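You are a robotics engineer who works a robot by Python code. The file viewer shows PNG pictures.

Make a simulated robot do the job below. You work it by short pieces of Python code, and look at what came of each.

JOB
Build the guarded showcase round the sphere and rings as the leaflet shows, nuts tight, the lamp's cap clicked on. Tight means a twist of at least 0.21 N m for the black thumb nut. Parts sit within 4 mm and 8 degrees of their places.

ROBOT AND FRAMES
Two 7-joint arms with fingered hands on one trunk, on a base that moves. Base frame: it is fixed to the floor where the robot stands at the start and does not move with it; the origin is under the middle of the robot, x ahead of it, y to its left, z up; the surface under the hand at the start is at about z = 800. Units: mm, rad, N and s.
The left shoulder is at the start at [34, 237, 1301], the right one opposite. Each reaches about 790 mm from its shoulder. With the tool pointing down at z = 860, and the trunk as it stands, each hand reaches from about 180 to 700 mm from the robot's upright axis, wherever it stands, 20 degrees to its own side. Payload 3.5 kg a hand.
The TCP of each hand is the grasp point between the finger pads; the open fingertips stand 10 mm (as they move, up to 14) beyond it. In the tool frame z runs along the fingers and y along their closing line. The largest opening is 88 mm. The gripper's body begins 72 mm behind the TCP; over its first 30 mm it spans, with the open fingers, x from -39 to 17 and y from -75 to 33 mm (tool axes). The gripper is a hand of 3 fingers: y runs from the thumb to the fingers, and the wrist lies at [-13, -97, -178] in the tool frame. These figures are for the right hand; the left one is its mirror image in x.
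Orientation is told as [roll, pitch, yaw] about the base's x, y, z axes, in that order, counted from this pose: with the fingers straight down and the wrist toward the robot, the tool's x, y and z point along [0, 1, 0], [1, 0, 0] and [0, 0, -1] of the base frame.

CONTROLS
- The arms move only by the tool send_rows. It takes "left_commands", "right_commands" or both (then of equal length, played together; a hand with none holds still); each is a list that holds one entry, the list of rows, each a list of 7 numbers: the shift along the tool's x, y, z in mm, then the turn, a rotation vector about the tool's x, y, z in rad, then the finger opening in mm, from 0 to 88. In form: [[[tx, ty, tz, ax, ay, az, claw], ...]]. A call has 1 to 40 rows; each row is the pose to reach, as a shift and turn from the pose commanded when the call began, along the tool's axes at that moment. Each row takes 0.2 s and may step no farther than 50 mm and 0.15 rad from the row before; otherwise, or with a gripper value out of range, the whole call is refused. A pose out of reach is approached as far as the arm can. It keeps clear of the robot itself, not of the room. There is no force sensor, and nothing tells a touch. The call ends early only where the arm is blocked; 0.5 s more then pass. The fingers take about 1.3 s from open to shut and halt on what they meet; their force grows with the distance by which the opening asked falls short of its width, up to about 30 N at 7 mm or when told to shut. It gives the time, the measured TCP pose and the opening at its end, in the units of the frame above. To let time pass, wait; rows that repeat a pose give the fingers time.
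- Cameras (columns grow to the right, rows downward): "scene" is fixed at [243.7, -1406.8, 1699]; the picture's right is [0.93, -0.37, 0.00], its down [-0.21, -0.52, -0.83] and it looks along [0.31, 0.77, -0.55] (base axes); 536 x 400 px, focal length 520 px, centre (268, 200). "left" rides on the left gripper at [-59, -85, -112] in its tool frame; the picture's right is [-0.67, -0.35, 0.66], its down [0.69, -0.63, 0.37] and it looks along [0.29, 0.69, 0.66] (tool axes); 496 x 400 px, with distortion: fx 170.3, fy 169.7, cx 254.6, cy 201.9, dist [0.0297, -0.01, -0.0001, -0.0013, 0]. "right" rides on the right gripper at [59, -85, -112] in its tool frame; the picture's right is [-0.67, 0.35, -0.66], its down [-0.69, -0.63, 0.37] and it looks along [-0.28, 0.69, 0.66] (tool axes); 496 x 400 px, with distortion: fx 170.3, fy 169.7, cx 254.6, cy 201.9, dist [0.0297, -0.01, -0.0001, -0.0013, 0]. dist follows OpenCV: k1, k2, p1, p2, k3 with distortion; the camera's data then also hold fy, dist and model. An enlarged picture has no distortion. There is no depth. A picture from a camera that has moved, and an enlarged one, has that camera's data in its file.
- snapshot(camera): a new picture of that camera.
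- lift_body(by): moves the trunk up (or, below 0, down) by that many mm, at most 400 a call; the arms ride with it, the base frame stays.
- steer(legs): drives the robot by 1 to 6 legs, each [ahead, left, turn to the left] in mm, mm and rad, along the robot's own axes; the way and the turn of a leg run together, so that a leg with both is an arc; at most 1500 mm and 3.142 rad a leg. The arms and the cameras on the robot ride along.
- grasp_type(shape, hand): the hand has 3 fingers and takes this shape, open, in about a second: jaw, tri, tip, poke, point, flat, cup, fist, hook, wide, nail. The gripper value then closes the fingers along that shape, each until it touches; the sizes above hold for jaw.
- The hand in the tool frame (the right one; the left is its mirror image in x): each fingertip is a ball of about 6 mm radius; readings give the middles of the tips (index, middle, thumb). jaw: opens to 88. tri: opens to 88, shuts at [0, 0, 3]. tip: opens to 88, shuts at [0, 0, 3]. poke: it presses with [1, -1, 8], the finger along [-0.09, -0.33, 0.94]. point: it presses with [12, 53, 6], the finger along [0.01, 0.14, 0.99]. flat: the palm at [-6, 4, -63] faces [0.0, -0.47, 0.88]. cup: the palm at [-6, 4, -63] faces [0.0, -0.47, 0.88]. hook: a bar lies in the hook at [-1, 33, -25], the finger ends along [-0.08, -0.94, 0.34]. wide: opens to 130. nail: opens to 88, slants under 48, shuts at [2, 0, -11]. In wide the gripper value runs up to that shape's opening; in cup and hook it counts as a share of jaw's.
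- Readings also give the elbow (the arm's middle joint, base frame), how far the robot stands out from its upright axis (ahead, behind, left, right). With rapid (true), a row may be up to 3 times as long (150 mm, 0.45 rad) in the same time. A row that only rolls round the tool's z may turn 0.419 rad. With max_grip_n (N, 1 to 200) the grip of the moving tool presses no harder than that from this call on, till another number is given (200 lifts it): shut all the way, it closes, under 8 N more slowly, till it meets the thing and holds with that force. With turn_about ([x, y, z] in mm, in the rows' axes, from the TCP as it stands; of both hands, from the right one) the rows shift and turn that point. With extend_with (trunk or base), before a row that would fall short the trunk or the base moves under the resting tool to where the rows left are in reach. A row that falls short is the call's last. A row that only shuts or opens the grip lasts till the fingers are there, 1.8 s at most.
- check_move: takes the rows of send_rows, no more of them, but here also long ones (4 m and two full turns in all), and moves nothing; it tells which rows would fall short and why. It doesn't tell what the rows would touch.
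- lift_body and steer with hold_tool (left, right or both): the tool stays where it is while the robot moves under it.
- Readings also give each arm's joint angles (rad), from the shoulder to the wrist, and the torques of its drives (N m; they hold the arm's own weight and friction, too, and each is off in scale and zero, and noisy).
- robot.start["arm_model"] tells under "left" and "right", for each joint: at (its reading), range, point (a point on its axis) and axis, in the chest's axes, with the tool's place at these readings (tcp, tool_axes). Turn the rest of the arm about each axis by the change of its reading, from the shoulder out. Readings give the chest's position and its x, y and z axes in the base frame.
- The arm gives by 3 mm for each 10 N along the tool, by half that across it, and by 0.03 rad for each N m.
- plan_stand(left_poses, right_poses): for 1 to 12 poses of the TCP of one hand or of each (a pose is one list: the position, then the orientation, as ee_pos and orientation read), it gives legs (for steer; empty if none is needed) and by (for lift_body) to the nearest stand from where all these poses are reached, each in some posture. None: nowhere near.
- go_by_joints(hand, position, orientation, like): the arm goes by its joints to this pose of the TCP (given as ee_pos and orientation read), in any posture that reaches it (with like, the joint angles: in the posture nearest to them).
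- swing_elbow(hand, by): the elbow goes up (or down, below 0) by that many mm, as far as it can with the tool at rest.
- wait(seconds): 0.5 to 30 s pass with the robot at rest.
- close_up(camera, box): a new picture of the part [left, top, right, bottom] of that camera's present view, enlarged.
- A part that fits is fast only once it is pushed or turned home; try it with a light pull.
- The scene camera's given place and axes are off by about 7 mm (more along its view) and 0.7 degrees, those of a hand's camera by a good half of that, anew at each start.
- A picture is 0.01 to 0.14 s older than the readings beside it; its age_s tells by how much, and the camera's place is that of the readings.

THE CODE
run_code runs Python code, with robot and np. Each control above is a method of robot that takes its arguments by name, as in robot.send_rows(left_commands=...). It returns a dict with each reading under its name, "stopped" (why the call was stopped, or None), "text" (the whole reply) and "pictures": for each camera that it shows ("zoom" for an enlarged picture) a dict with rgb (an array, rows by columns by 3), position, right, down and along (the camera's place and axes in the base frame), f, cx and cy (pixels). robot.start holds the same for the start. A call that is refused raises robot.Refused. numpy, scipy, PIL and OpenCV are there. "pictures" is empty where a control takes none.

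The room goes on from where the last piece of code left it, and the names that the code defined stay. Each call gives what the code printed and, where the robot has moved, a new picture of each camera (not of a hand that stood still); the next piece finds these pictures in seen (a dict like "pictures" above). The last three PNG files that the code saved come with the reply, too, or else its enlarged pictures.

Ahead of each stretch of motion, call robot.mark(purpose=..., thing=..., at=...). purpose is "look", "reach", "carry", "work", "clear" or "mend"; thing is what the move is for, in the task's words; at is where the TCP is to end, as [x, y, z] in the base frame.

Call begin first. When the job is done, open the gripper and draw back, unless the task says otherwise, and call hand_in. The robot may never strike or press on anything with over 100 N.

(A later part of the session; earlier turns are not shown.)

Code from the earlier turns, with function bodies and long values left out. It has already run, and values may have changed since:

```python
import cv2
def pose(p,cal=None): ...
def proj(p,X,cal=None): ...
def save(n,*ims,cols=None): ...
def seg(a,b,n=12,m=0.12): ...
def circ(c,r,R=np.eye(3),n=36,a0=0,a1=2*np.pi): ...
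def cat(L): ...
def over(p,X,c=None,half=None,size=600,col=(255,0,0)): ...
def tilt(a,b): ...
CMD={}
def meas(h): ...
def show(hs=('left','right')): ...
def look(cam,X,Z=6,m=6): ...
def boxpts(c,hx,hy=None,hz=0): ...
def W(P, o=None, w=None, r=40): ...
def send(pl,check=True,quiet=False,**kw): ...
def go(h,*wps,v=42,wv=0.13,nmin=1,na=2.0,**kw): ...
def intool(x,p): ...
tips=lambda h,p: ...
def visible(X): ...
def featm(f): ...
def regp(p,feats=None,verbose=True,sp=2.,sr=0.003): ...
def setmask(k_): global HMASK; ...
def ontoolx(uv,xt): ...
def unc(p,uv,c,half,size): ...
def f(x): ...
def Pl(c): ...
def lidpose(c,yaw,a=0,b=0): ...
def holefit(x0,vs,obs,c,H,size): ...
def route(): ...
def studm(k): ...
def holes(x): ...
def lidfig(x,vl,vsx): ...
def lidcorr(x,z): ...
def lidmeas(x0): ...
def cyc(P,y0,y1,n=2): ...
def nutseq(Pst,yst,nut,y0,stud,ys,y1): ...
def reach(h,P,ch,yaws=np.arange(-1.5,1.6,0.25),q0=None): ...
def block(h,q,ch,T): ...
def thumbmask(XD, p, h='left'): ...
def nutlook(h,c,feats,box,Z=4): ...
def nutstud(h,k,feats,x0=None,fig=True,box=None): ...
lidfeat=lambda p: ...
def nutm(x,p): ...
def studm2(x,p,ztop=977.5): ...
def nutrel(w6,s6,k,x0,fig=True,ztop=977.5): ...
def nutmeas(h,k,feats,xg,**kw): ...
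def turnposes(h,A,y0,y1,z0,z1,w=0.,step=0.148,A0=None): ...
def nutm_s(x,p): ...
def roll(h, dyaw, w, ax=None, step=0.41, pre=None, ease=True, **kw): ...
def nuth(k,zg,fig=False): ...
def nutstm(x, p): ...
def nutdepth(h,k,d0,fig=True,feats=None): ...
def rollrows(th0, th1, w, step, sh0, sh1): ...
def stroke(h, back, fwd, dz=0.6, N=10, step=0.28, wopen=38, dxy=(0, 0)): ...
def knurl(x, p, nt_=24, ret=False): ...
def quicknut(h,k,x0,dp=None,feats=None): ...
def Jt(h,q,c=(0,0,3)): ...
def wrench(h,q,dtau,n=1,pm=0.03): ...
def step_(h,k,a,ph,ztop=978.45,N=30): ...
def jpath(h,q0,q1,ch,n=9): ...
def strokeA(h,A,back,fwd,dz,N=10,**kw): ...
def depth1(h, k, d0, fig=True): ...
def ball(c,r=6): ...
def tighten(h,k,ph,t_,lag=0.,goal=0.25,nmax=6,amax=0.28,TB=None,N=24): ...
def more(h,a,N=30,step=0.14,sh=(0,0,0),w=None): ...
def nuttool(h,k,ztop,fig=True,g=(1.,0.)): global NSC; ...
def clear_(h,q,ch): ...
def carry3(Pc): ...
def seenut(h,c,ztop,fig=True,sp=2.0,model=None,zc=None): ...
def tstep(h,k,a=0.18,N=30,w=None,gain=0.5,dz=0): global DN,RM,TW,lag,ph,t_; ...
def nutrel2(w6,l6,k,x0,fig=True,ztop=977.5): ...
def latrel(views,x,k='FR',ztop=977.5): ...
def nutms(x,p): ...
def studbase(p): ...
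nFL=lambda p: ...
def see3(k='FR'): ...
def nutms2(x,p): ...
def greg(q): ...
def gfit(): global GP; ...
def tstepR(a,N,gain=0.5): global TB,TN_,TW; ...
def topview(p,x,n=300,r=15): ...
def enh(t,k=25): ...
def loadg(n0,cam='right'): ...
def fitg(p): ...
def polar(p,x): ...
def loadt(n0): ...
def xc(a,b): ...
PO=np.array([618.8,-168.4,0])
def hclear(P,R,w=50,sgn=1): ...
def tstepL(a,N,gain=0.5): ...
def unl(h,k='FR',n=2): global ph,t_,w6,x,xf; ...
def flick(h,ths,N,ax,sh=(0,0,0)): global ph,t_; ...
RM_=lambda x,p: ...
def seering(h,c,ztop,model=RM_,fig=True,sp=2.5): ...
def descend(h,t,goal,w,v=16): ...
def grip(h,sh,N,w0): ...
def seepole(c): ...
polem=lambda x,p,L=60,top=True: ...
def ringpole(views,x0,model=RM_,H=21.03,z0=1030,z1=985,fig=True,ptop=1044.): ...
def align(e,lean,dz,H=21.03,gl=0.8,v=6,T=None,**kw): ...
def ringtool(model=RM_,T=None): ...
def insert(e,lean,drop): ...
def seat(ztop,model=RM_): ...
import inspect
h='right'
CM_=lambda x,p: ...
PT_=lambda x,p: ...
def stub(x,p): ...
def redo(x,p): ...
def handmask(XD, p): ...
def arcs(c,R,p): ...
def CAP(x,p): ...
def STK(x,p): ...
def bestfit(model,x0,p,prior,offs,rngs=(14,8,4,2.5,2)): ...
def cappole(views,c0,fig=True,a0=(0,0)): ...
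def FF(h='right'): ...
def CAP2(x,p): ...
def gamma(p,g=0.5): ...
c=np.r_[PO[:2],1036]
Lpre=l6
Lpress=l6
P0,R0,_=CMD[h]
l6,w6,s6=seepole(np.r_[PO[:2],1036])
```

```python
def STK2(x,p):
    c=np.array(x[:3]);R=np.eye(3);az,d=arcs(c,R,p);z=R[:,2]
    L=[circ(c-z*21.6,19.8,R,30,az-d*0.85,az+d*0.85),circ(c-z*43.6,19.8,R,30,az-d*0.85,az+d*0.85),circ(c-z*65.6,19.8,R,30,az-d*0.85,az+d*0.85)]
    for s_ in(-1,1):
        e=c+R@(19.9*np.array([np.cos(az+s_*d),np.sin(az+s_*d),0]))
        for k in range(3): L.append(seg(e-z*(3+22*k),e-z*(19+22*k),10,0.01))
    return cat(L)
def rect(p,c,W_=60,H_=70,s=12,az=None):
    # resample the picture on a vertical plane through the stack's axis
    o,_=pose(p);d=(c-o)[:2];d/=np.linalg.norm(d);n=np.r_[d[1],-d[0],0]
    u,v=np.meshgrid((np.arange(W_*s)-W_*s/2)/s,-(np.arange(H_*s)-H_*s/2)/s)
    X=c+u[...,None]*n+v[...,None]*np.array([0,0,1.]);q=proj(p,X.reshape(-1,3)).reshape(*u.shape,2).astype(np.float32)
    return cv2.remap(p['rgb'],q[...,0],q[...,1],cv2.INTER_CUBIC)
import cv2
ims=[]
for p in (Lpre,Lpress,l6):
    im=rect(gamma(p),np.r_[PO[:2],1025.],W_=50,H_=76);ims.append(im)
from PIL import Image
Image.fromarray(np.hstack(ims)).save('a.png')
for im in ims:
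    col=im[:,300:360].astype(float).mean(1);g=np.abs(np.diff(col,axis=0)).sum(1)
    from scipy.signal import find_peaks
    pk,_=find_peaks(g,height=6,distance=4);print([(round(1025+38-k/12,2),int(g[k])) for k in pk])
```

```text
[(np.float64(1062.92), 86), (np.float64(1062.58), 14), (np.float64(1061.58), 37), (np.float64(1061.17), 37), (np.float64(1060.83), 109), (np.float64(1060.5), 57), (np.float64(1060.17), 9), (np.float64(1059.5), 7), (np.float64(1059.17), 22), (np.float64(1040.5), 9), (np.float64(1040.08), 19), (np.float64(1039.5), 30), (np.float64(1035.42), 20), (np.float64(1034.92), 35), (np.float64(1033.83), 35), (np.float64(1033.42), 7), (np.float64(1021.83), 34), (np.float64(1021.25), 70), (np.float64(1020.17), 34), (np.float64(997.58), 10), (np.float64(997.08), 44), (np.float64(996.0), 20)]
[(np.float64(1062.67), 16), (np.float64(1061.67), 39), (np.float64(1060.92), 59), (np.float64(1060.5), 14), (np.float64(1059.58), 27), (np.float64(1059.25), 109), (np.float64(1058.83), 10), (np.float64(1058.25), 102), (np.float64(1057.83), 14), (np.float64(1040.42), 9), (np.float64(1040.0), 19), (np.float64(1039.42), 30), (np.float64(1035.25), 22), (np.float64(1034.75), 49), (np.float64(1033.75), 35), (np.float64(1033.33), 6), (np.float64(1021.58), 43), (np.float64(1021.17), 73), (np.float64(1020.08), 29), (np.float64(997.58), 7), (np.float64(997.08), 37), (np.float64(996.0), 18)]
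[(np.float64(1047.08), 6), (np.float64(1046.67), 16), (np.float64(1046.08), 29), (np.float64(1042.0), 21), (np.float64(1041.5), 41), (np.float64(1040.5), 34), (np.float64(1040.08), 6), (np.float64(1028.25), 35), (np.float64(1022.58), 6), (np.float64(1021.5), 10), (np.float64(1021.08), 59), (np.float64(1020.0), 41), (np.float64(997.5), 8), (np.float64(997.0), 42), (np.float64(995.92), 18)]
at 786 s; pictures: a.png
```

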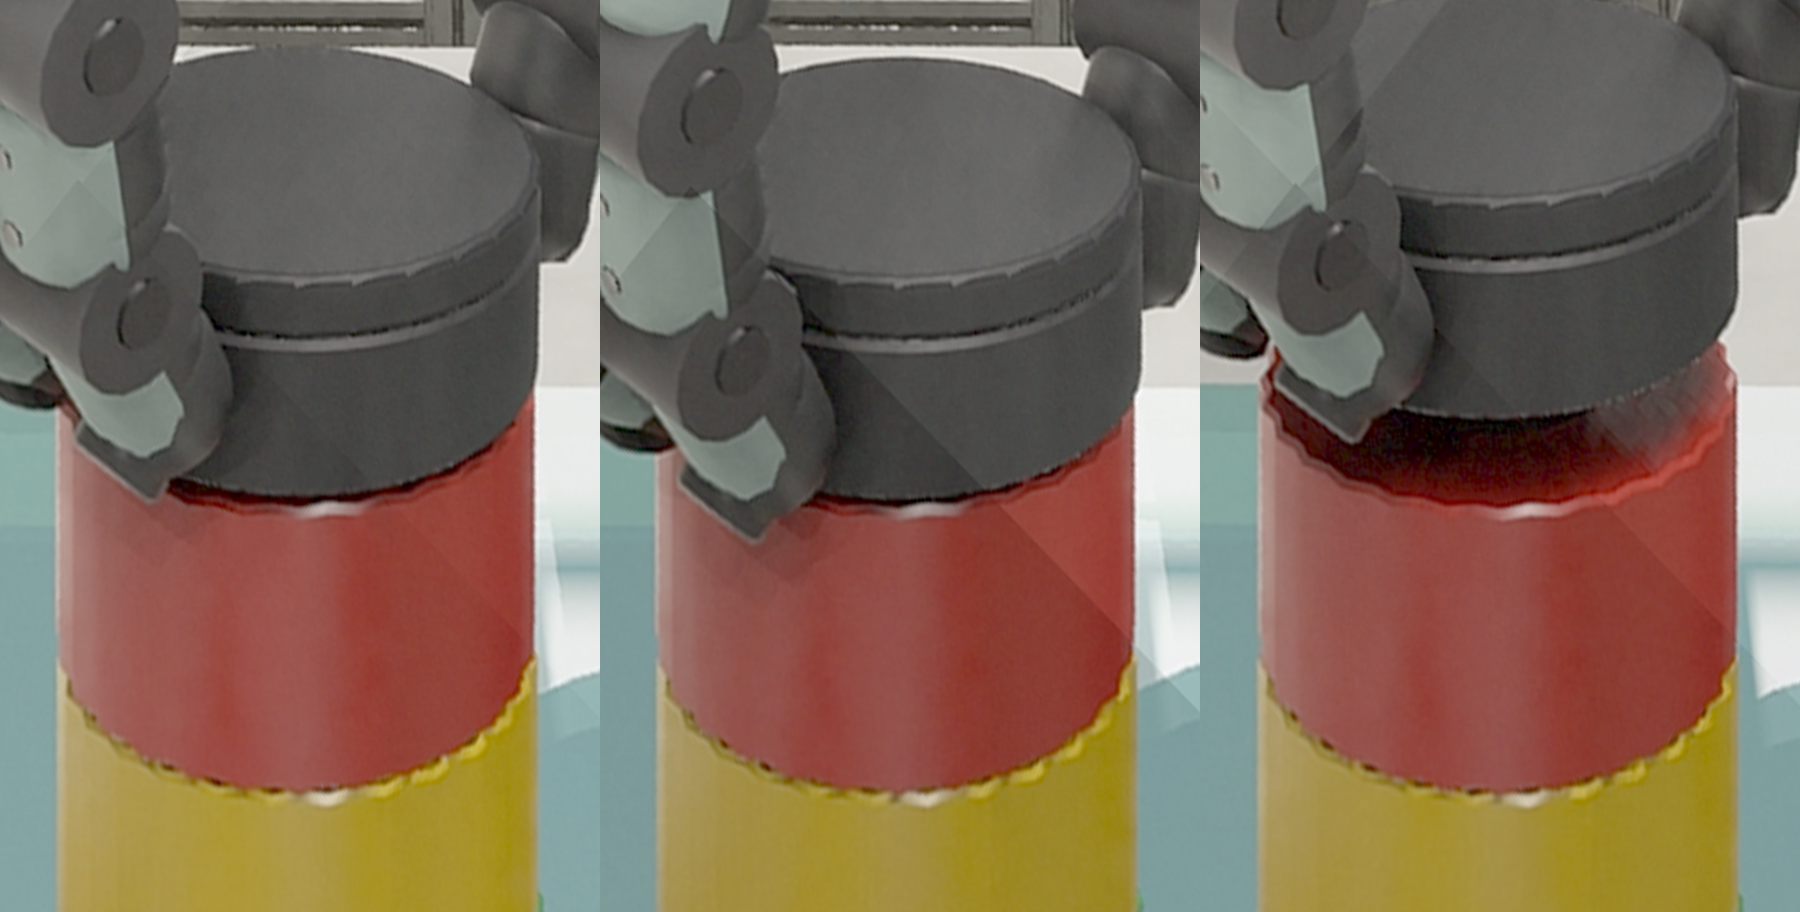

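```python
P0,R0,_=CMD[h]
robot.mark(purpose="mend",thing="lamp's cap",at=[float(v) for v in P0+[0,0,7.5]])
send({h:[(P0+[0,0,3.5],R0,0.),(P0+[0,0,7.5],R0,0.)]},max_grip_n=16)
print(FF())
l6,w6,s6=seepole(np.r_[PO[:2],1038]); P,R=meas(h)
e,lean,out=cappole([(w6,300),(l6,190)],P+R@np.array([-2.5,-1,-6.4]));print(intool(out[0][1],w6))
```

```text
2 rows
t 786.4 stopped None base [238.7, -402.0, 0.011] chest [241.1, -397.8, 1195.0]
right [619.2, -167.2, 1054.6] [-0.018, -0.003, 0.695] w 29.8 | meas-cmd [ 2.88 -3.23 -0.04] [-3.31  8.22 -5.1 ] 
   elbow [580.0, -523.6, 1225.8] q [1.777, 0.087, -1.229, 1.529, 1.477, -1.587, 1.635] 
   tau [12.92, 4.17, 6.44, 0.08, -0.27, -0.04, -0.02] tips [[5.7, 20.8, 2.4], [-8.8, 21.4, 2.4], [0.7, -24.3, 2.1]]
[-0.05 -0.07 -1.23 -0.   -0.   -0.04]
regp left [-1.52  0.5  -0.39 -1.17 -0.17  4.88] inliers 273
right stack [ 620.22 -169.24 1032.26] 48 | cap [ 620.67 -171.24 1061.17] 38 mouth-red [ 1.18 -2.93 12.91] lean [13. 13.] | off -2.99
left stack [ 618.87 -167.61 1032.63] 61 | cap [ 619.39 -167.92 1063.07] 51 mouth-red [ 0.8  -1.54 14.45] lean [28. 26.] | off 0.81
mouth offset [ 0.78 -2.95] lean [28.3  13.57]
(array([-4.16, -1.43, -6.5 ]), array([-0.  , -0.01, -1.  ]))
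at 786 s; pictures: scene, right, a.png
```

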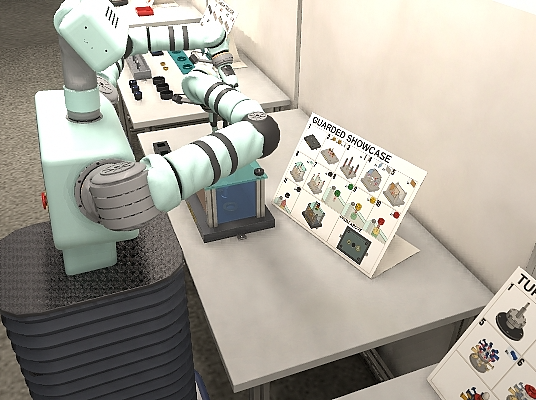

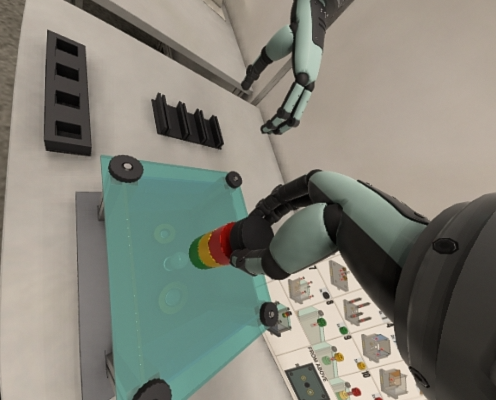

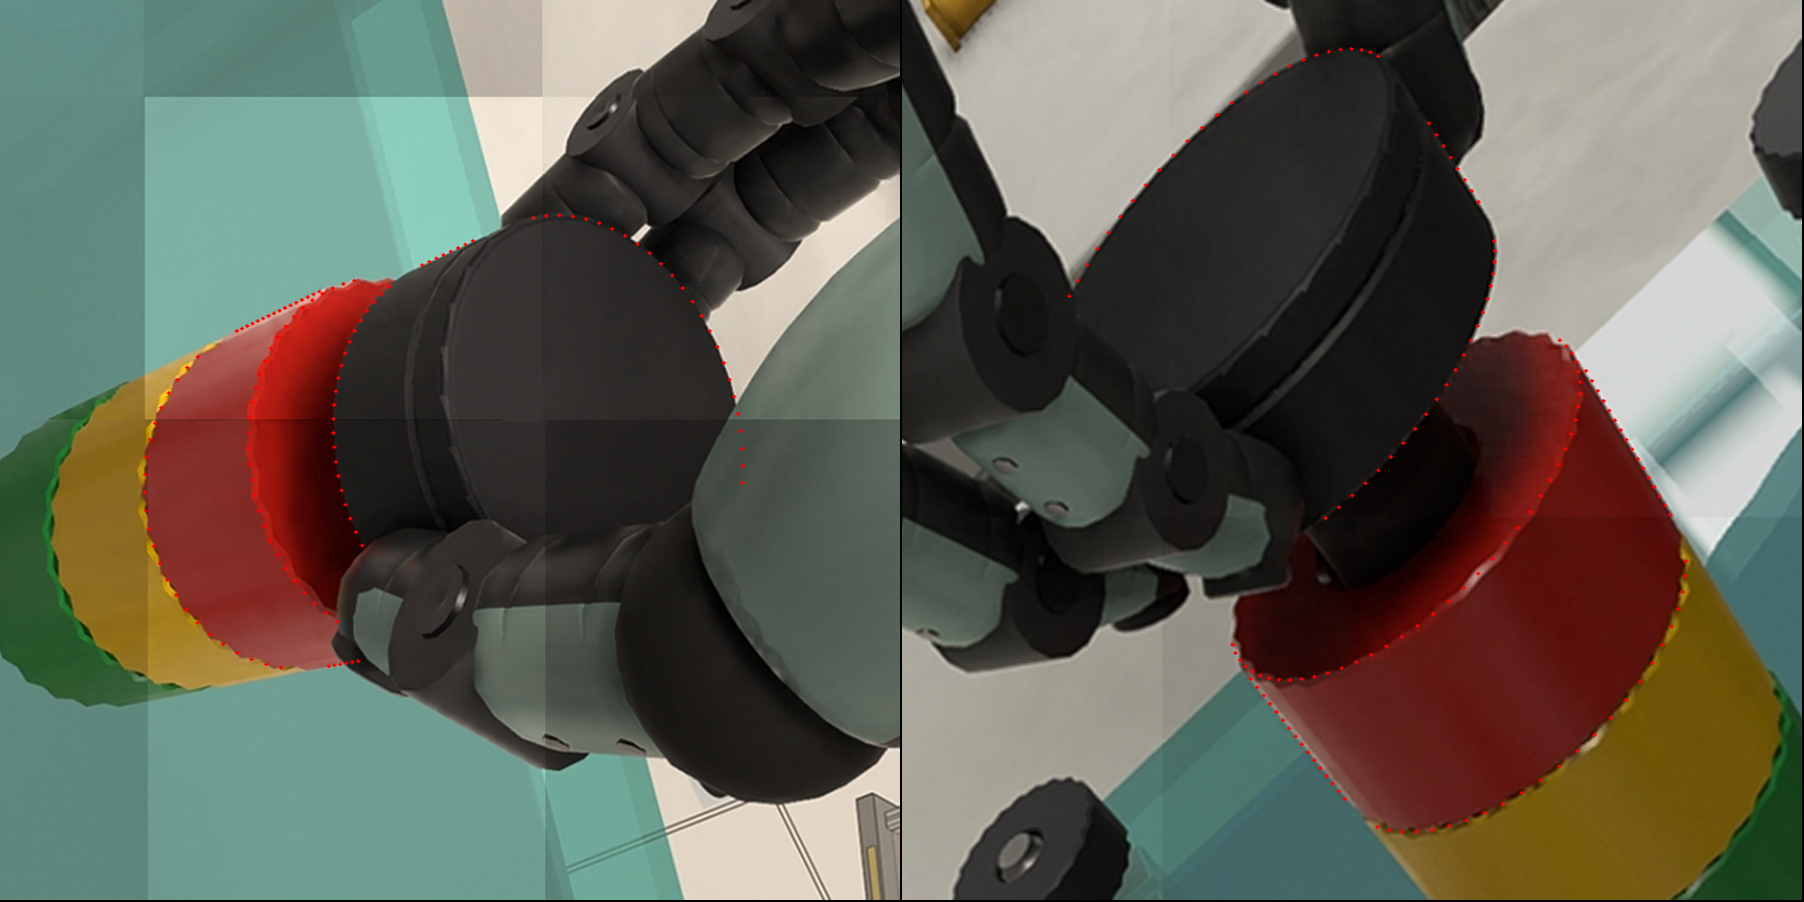

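```python
TR=intool(out[0][1],w6)[0]
Pn,Rn=align(np.array([0.8,-2.3]),np.array([0.020,0.008]),0,H=16,gl=0.85); go(h,W(Pn,Rn,0),v=6,nmin=2,max_grip_n=16)
l6,w6,s6=seepole(np.r_[PO[:2],1038]); P,R=meas(h)
e,lean,out=cappole([(w6,300),(l6,190)],P+R@TR);print(intool(out[0][1],w6),FF())
```

```text
2 rows
t 787.2 stopped None base [238.7, -402.0, 0.011] chest [240.9, -397.6, 1195.0]
right [617.4, -164.3, 1054.8] [-0.025, -0.022, 0.697] w 29.8 | meas-cmd [ 2.04 -2.57  0.16] [-3.24  6.17 -3.2 ] 
   elbow [582.0, -524.4, 1224.8] q [1.78, 0.08, -1.234, 1.534, 1.456, -1.585, 1.649] 
   tau [12.81, 4.3, 6.36, -0.13, -0.31, -0.11, -0.02] tips [[5.7, 20.8, 2.4], [-8.8, 21.4, 2.4], [0.7, -24.3, 2.1]]
regp left [-1.47  0.45 -0.42 -1.04 -0.1   4.87] inliers 274
right stack [ 619.49 -169.04 1032.91] 49 | cap [ 617.28 -168.29 1063.88] 39 mouth-red [-1.78 -0.42 14.97] lean [23. 21.] | off -0.36
left stack [ 619.1  -168.24 1032.17] 71 | cap [ 618.17 -165.93 1062.51] 51 mouth-red [-0.39  1.09 14.35] lean [-6. 40.] | off -0.40
mouth offset [-0.4  -0.37] lean [-5.82 20.31]
(array([-3.21, -2.45, -9.06]), array([-0.01,  0.04, -1.  ])) [-0.35  0.1  -1.04  0.   -0.   -0.03]
at 787 s; pictures: scene, right, a.png
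```

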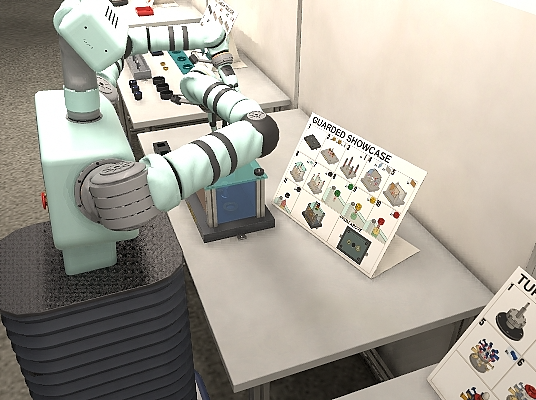

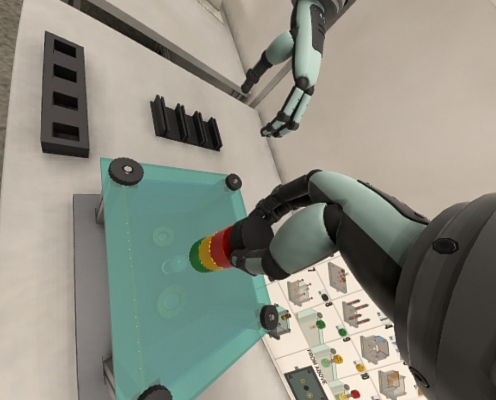

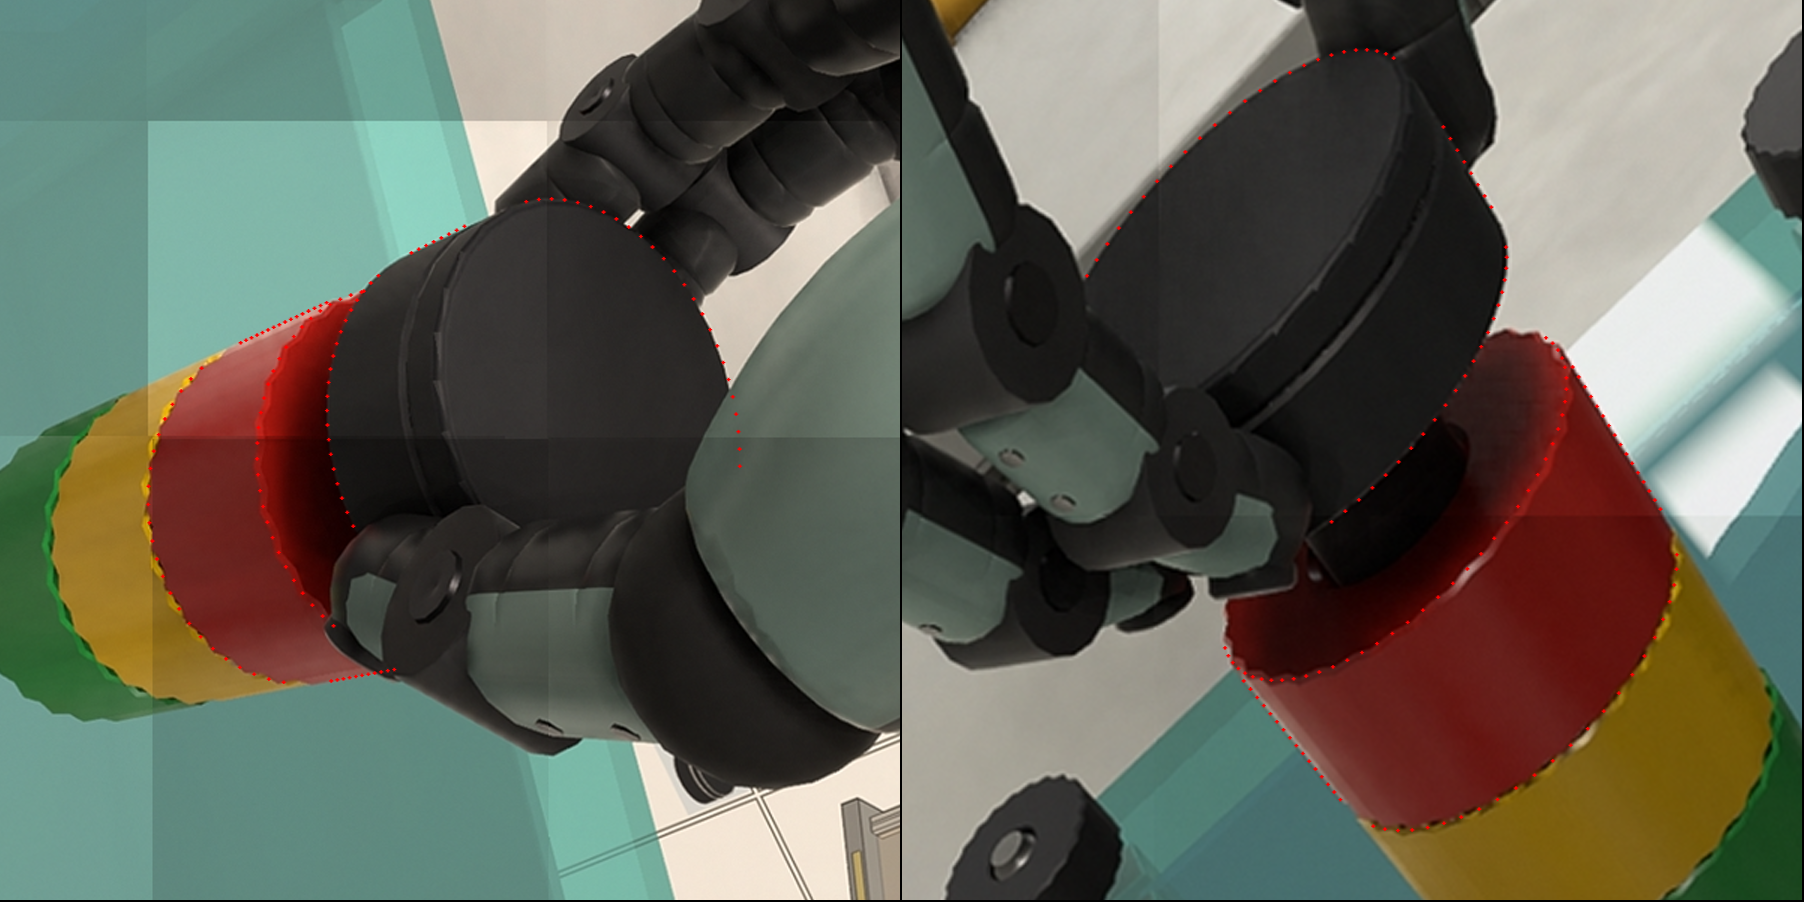

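```python
P0,R0,_=CMD[h];P0=P0+[0.2,0.2,0]
robot.mark(purpose="work",thing="lamp's cap",at=[float(v) for v in P0-[0,0,27.5]])
send({h:[(P0+[0,0,-2.5],R0,0.),(P0+[0,0,-7],R0,0.),(P0+[0,0,-11.5],R0,0.)]},max_grip_n=20)
F=FF();print(F)
if F[2]<4:
    send({h:[(P0+[0,0,-15.5],R0,0.),(P0+[0,0,-20],R0,0.),(P0+[0,0,-24],R0,0.),(P0+[0,0,-27.5],R0,0.)]},max_grip_n=28)
    print(FF())
l6,w6,s6=seepole(np.r_[PO[:2],1036]); P,R=meas(h);Lpress2=l6
Image.fromarray(np.hstack([rect(gamma(p),np.r_[PO[:2],1030.],W_=70,H_=76) for p in (l6,w6)])).save('a.png')
```

```text
3 rows
t 788.0 stopped None base [238.7, -402.0, 0.011] chest [240.9, -397.9, 1195.0]
right [617.3, -164.8, 1043.1] [-0.025, -0.023, 0.695] w 28.4 | meas-cmd [ 1.74 -3.27 -0.04] [-2.59  5.41 -5.2 ] 
   elbow [585.5, -522.1, 1218.6] q [1.759, 0.073, -1.251, 1.532, 1.428, -1.571, 1.649] 
   tau [12.15, 4.21, 5.84, 0.2, -0.07, -0.03, 0.05] tips [[4.1, 19.0, 2.5], [-8.8, 21.4, 2.4], [-0.1, -24.0, 2.1]]
[-0.04 -0.54  0.34  0.    0.    0.07]
4 rows
t 789.1 stopped None base [238.6, -402.0, 0.011] chest [238.4, -398.9, 1194.1]
right [618.3, -163.8, 1036.8] [-0.022, -0.029, 0.695] w 27.9 | meas-cmd [ 2.74 -2.27  9.66] [ 3.57  2.74 -5.1 ] 
   elbow [582.5, -517.7, 1211.0] q [1.742, 0.063, -1.264, 1.518, 1.4, -1.553, 1.646] 
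   tau [4.88, 1.27, -1.09, -0.5, 1.04, -0.01, -0.15] tips [[7.8, 16.9, 2.0], [-8.8, 20.5, 1.8], [1.0, -23.0, 2.1]]
[ 1.18  3.71 21.53 -0.   -0.   -0.08]
regp left [-0.88  0.03 -0.55  0.58  1.27  1.89] inliers 277
at 789 s; pictures: scene, right, a.png
```

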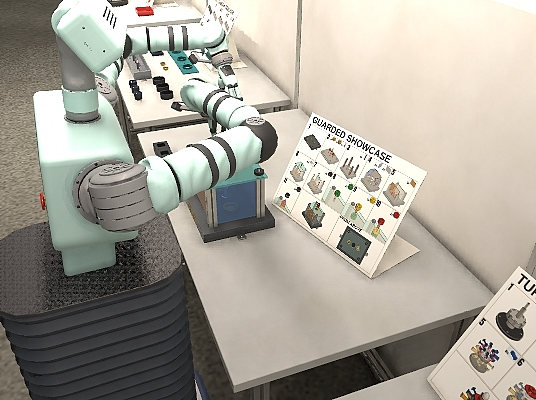

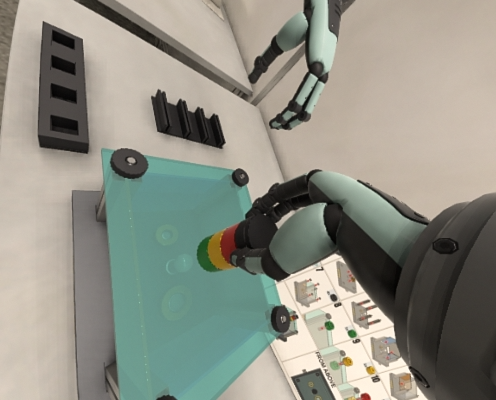

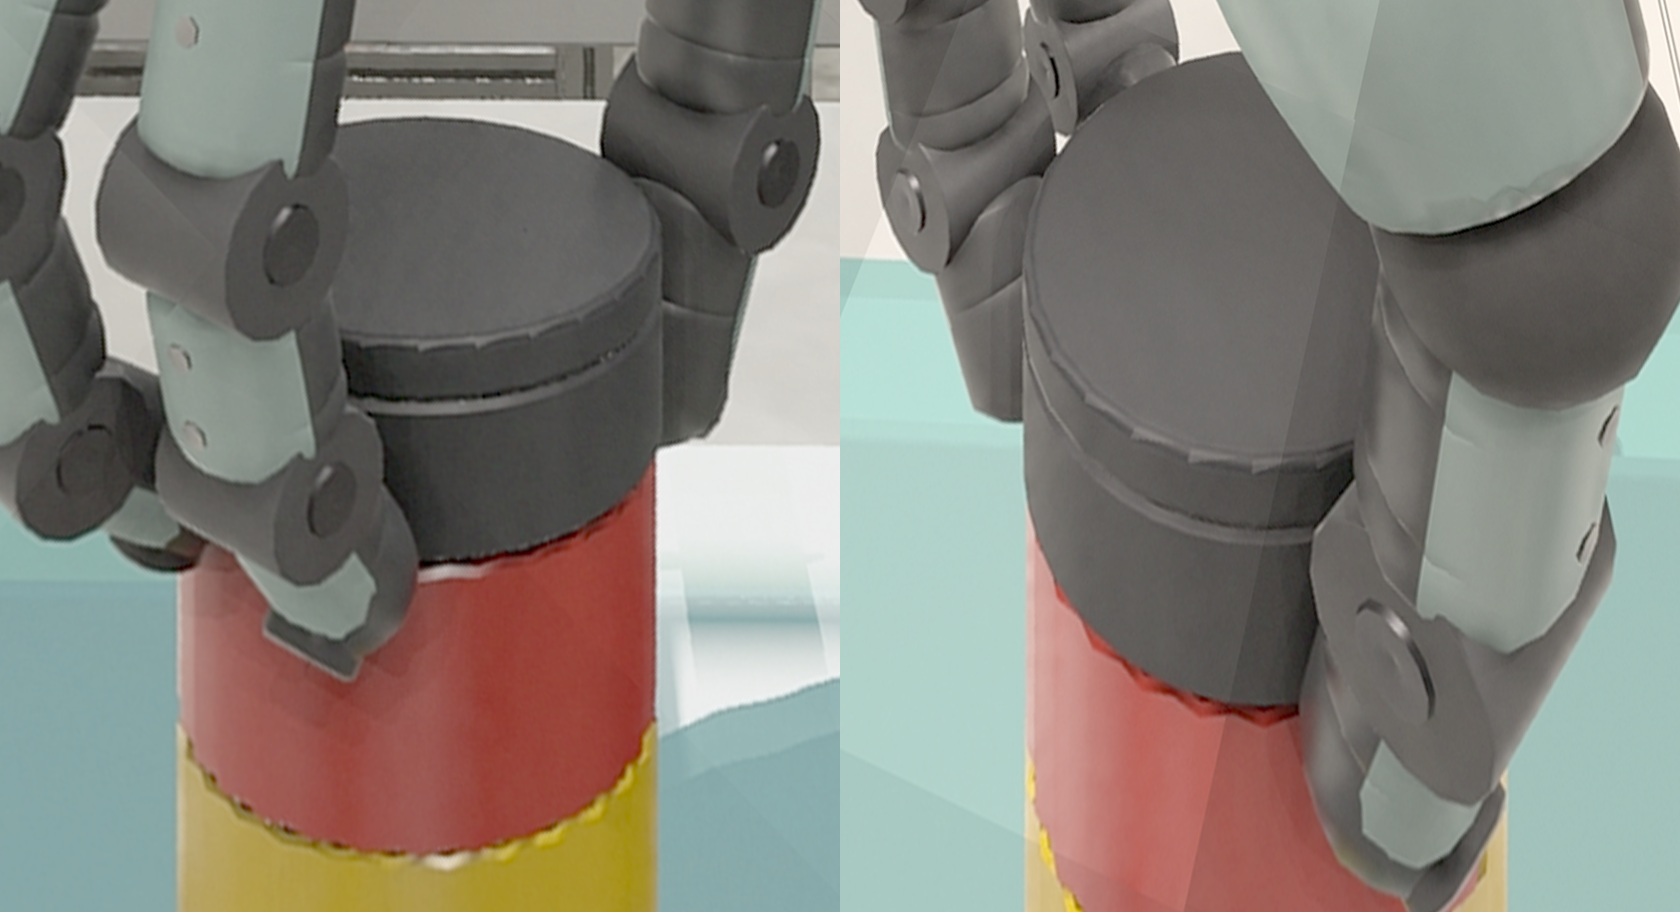

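```python
P0,R0,_=CMD[h]
robot.mark(purpose="work",thing="lamp's cap",at=[float(v) for v in P0+[0,0,14.5]])
send({h:[(P0+[0,0,4.5],R0,0.),(P0+[0,0,9.3],R0,0.)]},max_grip_n=20)
print(FF())
send({h:[(P0+[0,0,10],R0,0.),(P0+[0,0,11.5],R0,0.),(P0+[0,0,13],R0,0.),(P0+[0,0,14.5],R0,0.)]},max_grip_n=5)
print(FF())
l6,w6,s6=seepole(np.r_[PO[:2],1036]); P,R=meas(h);Lpull2=l6
Image.fromarray(np.hstack([rect(gamma(p),np.r_[PO[:2],1030.],W_=70,H_=76) for p in (l6,w6)])).save('a.png')
```

```text
2 rows
t 789.9 stopped None base [238.7, -401.9, 0.011] chest [241.1, -393.9, 1192.8]
right [614.9, -160.0, 1033.7] [-0.022, -0.02, 0.699] w 18.7 | meas-cmd [-0.66  1.53 -2.74] [-2.23  9.63 -1.12] 
   elbow [582.5, -517.7, 1211.0] q [1.742, 0.063, -1.264, 1.531, 1.405, -1.557, 1.653] 
   tau [13.35, 9.45, 6.25, -1.19, -1.13, -1.67, -0.25] tips [[4.8, 11.9, 3.2], [-9.1, 17.5, 3.7], [5.7, -16.0, 2.2]]
[-8.91 -1.43 -5.33 -0.   -0.   -0.01]
4 rows
t 791.3 stopped None base [238.7, -402.0, 0.011] chest [241.0, -394.4, 1192.9]
right [616.4, -161.9, 1038.6] [-0.022, -0.02, 0.699] w 21.2 | meas-cmd [ 0.84 -0.37 -3.04] [-2.23  9.63 -1.12] 
   elbow [584.2, -524.2, 1217.4] q [1.752, 0.068, -1.255, 1.531, 1.419, -1.562, 1.649] 
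   tau [12.78, 7.59, 5.84, -0.93, -0.79, -1.28, -0.21] tips [[4.8, 11.9, 3.2], [-8.9, 19.0, 4.7], [4.8, -16.8, 2.4]]
[-6.63 -1.16 -2.88 -0.   -0.   -0.03]
regp left [ -3.21   5.25  -6.13 -18.49  -4.88   0.12] inliers 247
at 791 s; pictures: scene, right, a.png
```

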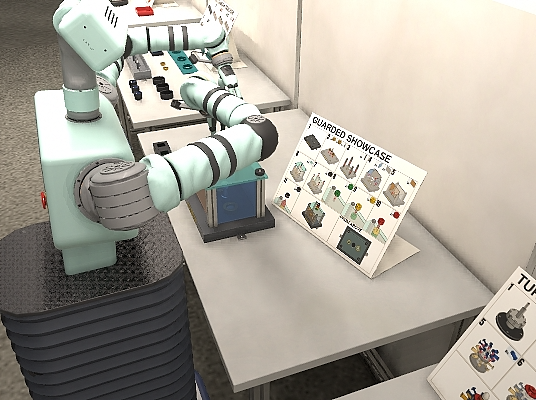

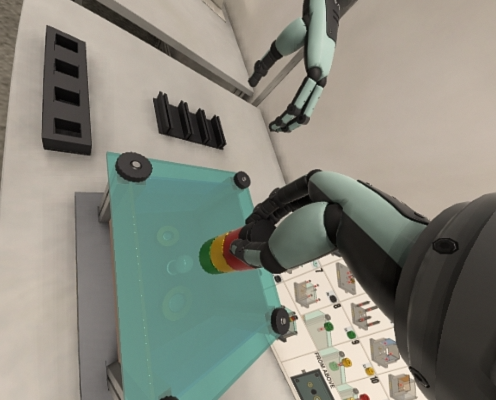

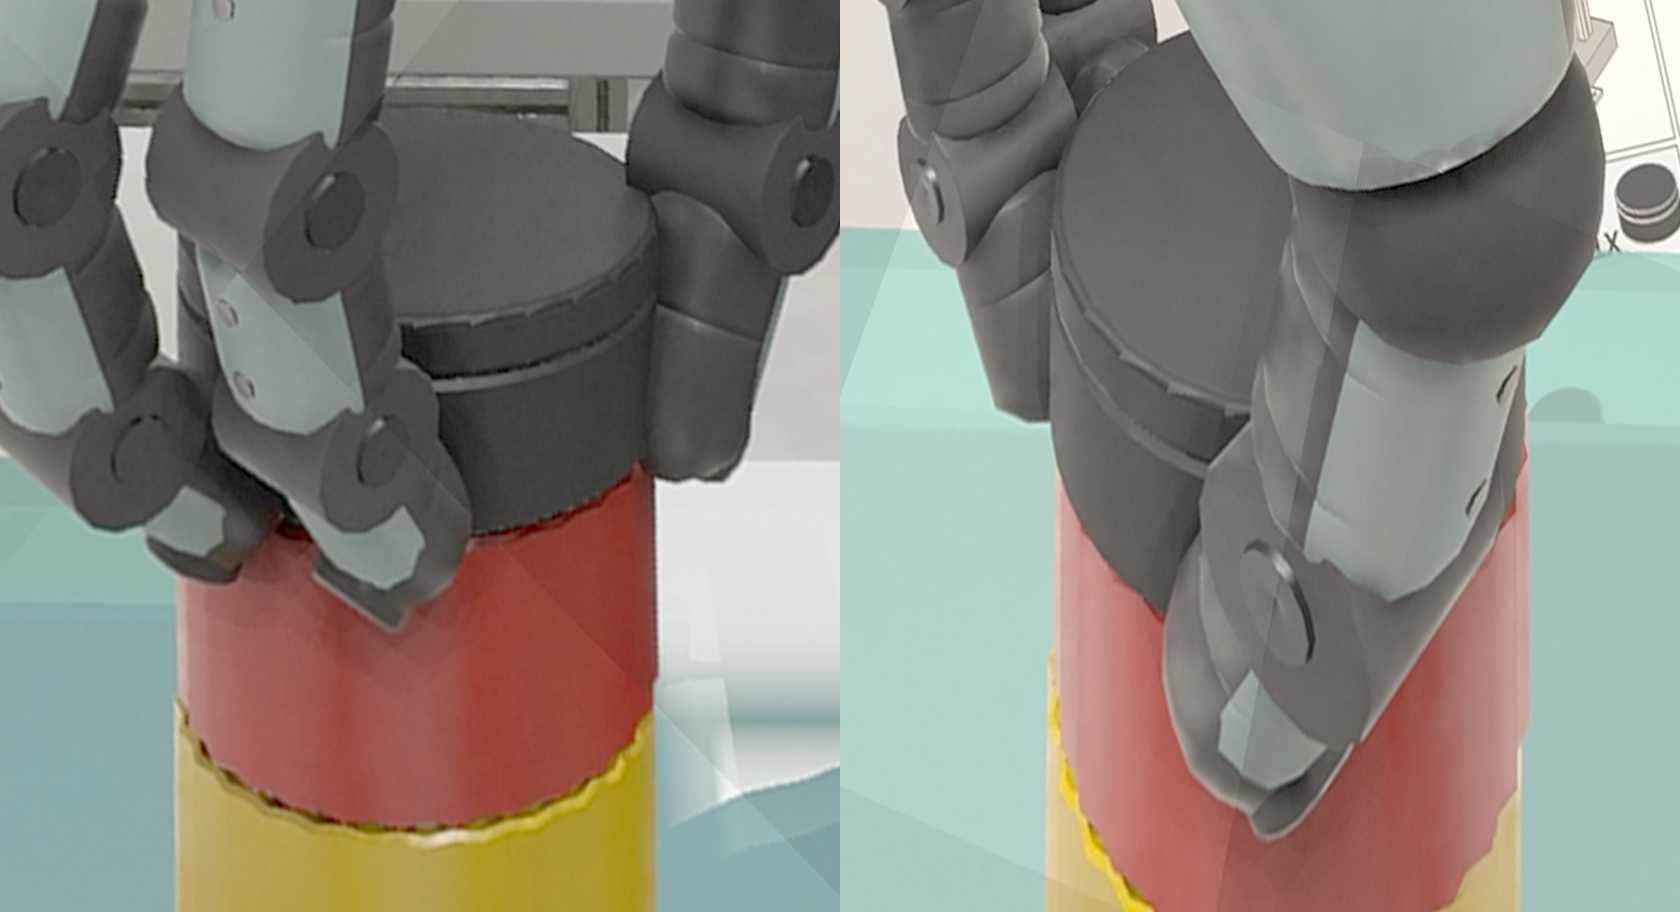

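```python
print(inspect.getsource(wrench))
show(('left','right'))
setmask('open');lw=look('left',boxpts([618,-169,930],110,140,130),Z=4);regp(lw,['plate',lidfeat,'FL','BL',nFL])
X=np.vstack([ (featm(f) if isinstance(f,str) else f)(lw)[0] for f in ['plate',lidfeat,'FL','BL',nFL]])
lw0=dict(lw);lw0['dp']=np.zeros(6)
save('a.png',over(lw,visible(X),c=np.array([618,-169,930.]),half=500,size=950),over(lw0,visible(X),c=np.array([618,-169,930.]),half=500,size=950))
sw=look('scene',boxpts([618,-169,880],120,150,100));print(sw['dp'])
Xs=np.vstack([featm(f)(sw)[0] for f in ['plate','BR','FR']]);save('b.png',over(sw,visible(Xs),c=np.array([618,-230,870.]),half=330,size=1000))
```

```text
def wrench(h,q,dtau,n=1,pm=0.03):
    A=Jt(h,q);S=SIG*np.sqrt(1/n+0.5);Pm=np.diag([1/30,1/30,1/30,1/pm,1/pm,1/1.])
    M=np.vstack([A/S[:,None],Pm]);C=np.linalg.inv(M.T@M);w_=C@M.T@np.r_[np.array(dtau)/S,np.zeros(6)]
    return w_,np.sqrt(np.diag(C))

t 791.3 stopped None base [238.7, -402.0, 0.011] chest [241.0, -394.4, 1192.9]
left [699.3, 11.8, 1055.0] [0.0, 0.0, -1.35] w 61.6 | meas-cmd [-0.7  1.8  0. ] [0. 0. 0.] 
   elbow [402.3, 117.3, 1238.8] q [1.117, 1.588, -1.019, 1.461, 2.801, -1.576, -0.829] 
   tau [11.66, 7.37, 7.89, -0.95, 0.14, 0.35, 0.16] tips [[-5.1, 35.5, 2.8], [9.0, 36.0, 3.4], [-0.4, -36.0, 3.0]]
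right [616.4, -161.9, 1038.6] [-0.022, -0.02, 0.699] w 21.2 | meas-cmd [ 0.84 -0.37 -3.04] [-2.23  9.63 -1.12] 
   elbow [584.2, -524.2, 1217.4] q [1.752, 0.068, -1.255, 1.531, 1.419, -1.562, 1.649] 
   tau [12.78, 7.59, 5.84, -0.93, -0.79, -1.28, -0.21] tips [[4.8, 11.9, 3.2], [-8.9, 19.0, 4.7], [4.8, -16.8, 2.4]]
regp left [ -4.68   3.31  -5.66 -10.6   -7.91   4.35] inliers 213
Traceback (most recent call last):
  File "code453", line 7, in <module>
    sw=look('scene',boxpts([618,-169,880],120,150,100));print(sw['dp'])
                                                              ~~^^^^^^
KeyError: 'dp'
at 791 s; pictures: a.png
```

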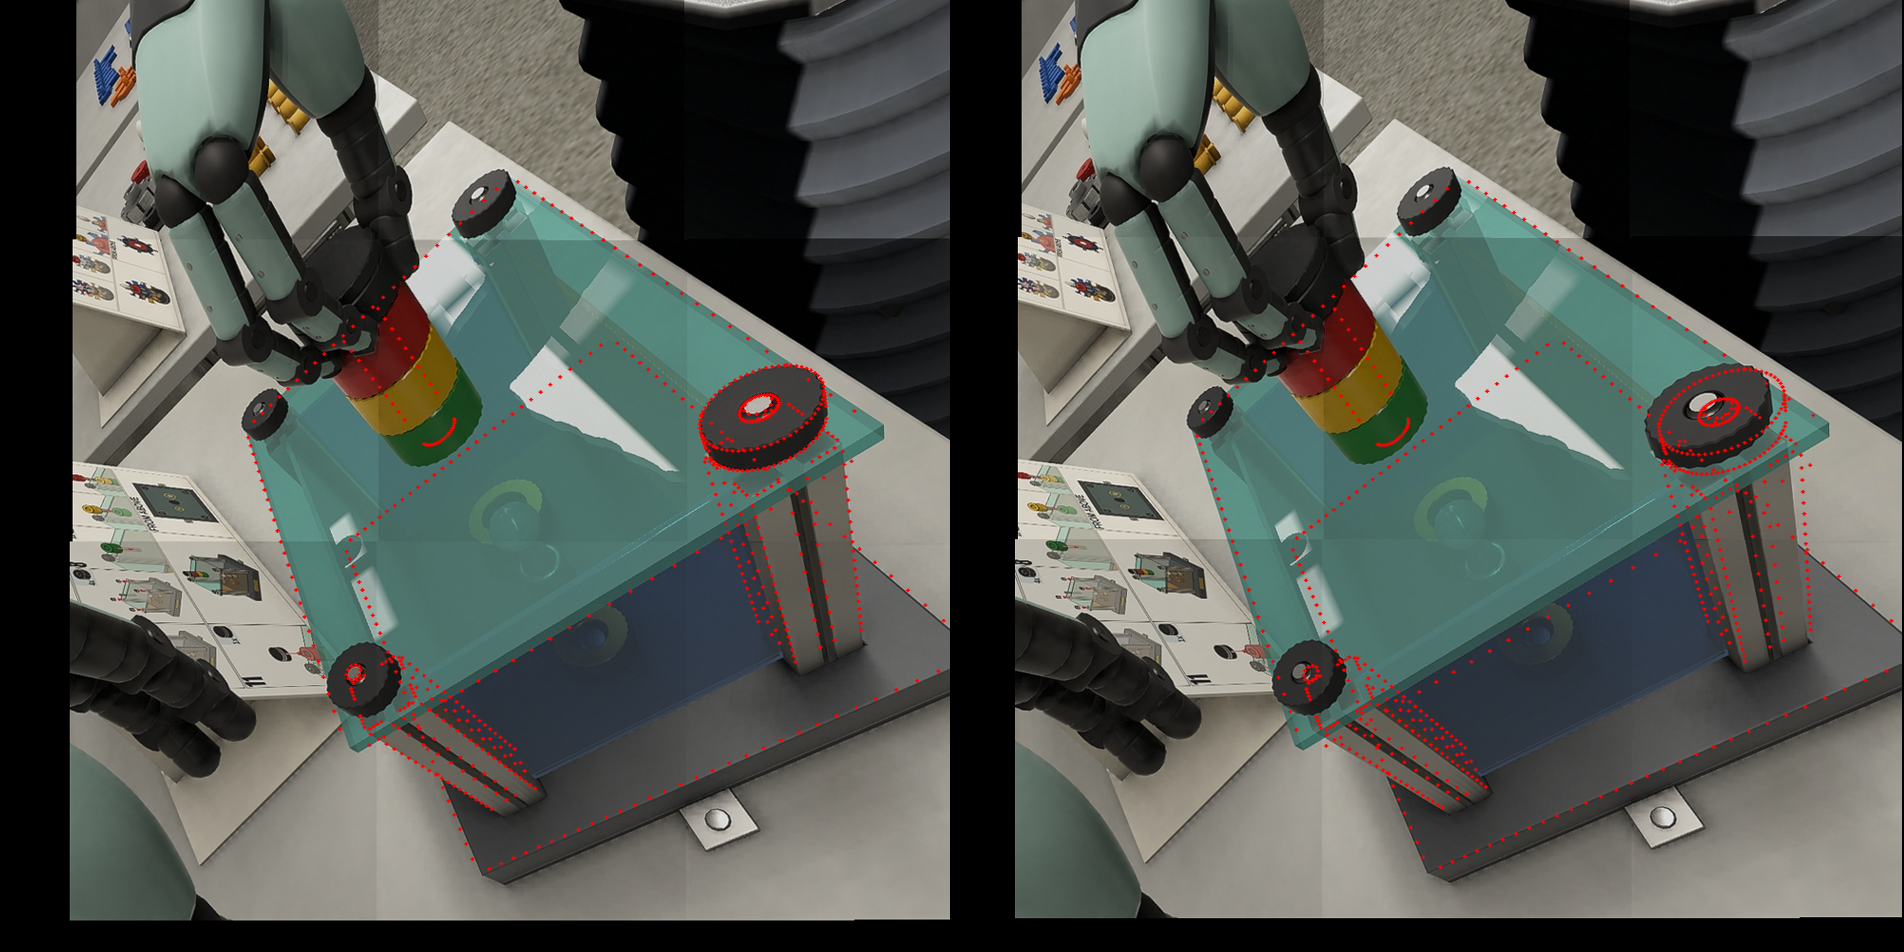

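```python
P0,R0,_=CMD[h]
robot.mark(purpose="mend",thing="lamp's cap",at=[float(v) for v in P0+[0,0,2]])
send({h:[(P0,R0,50.),(P0+[0.5,-1,2],R0,50.)]},max_grip_n=5)
print(FF())
l6,w6,s6=seepole(np.r_[PO[:2],1036]); P,R=meas(h);Lrel=l6
def CAPS(x,p):
    return cat([CAP2(x,p),handmask(STK2(np.r_[x[:2],x[2]-16],p),p)])
s,xc=bestfit(CAP2,np.r_[PO[:2],1048,0,0],w6,[3,3,2,.005,.005],[[a,b,0] for a in(-2,0,2) for b in(-2,0,2)]);print(s,xc,intool(xc,w6))
Image.fromarray(np.hstack([rect(gamma(p),np.r_[PO[:2],1030.],W_=70,H_=76) for p in (l6,w6)])).save('b.png')
save('a.png',over(w6,np.vstack([visible(CAP2(xc,w6)[0]),tips(h,w6)]),c=xc[:3],half=280,size=800))
```

```text
2 rows
t 793.0 stopped None base [238.7, -402.0, 0.011] chest [241.8, -398.1, 1194.3]
right [619.1, -165.1, 1043.4] [-0.025, -0.024, 0.698] w 51.8 | meas-cmd [ 3.04 -2.57 -0.24] [-1.95  4.64 -2.19] 
   elbow [581.9, -521.5, 1218.5] q [1.758, 0.073, -1.251, 1.531, 1.426, -1.569, 1.648] 
   tau [12.72, 4.32, 6.19, -0.03, -0.33, -0.11, -0.01] tips [[4.9, 31.2, 2.8], [-9.4, 31.3, 3.2], [0.0, -31.8, 3.3]]
[-0.37  0.38 -0.66  0.   -0.   -0.02]
regp left [-0.72  0.81  0.6   1.18  2.01  1.83] inliers 272
33 [ 621.76 -168.7  1048.9    -0.01    0.  ] (array([-4.61, -0.14, -5.39]), array([-0.02,  0.03, -1.  ]))
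at 793 s; pictures: scene, right, b.png, a.png
```

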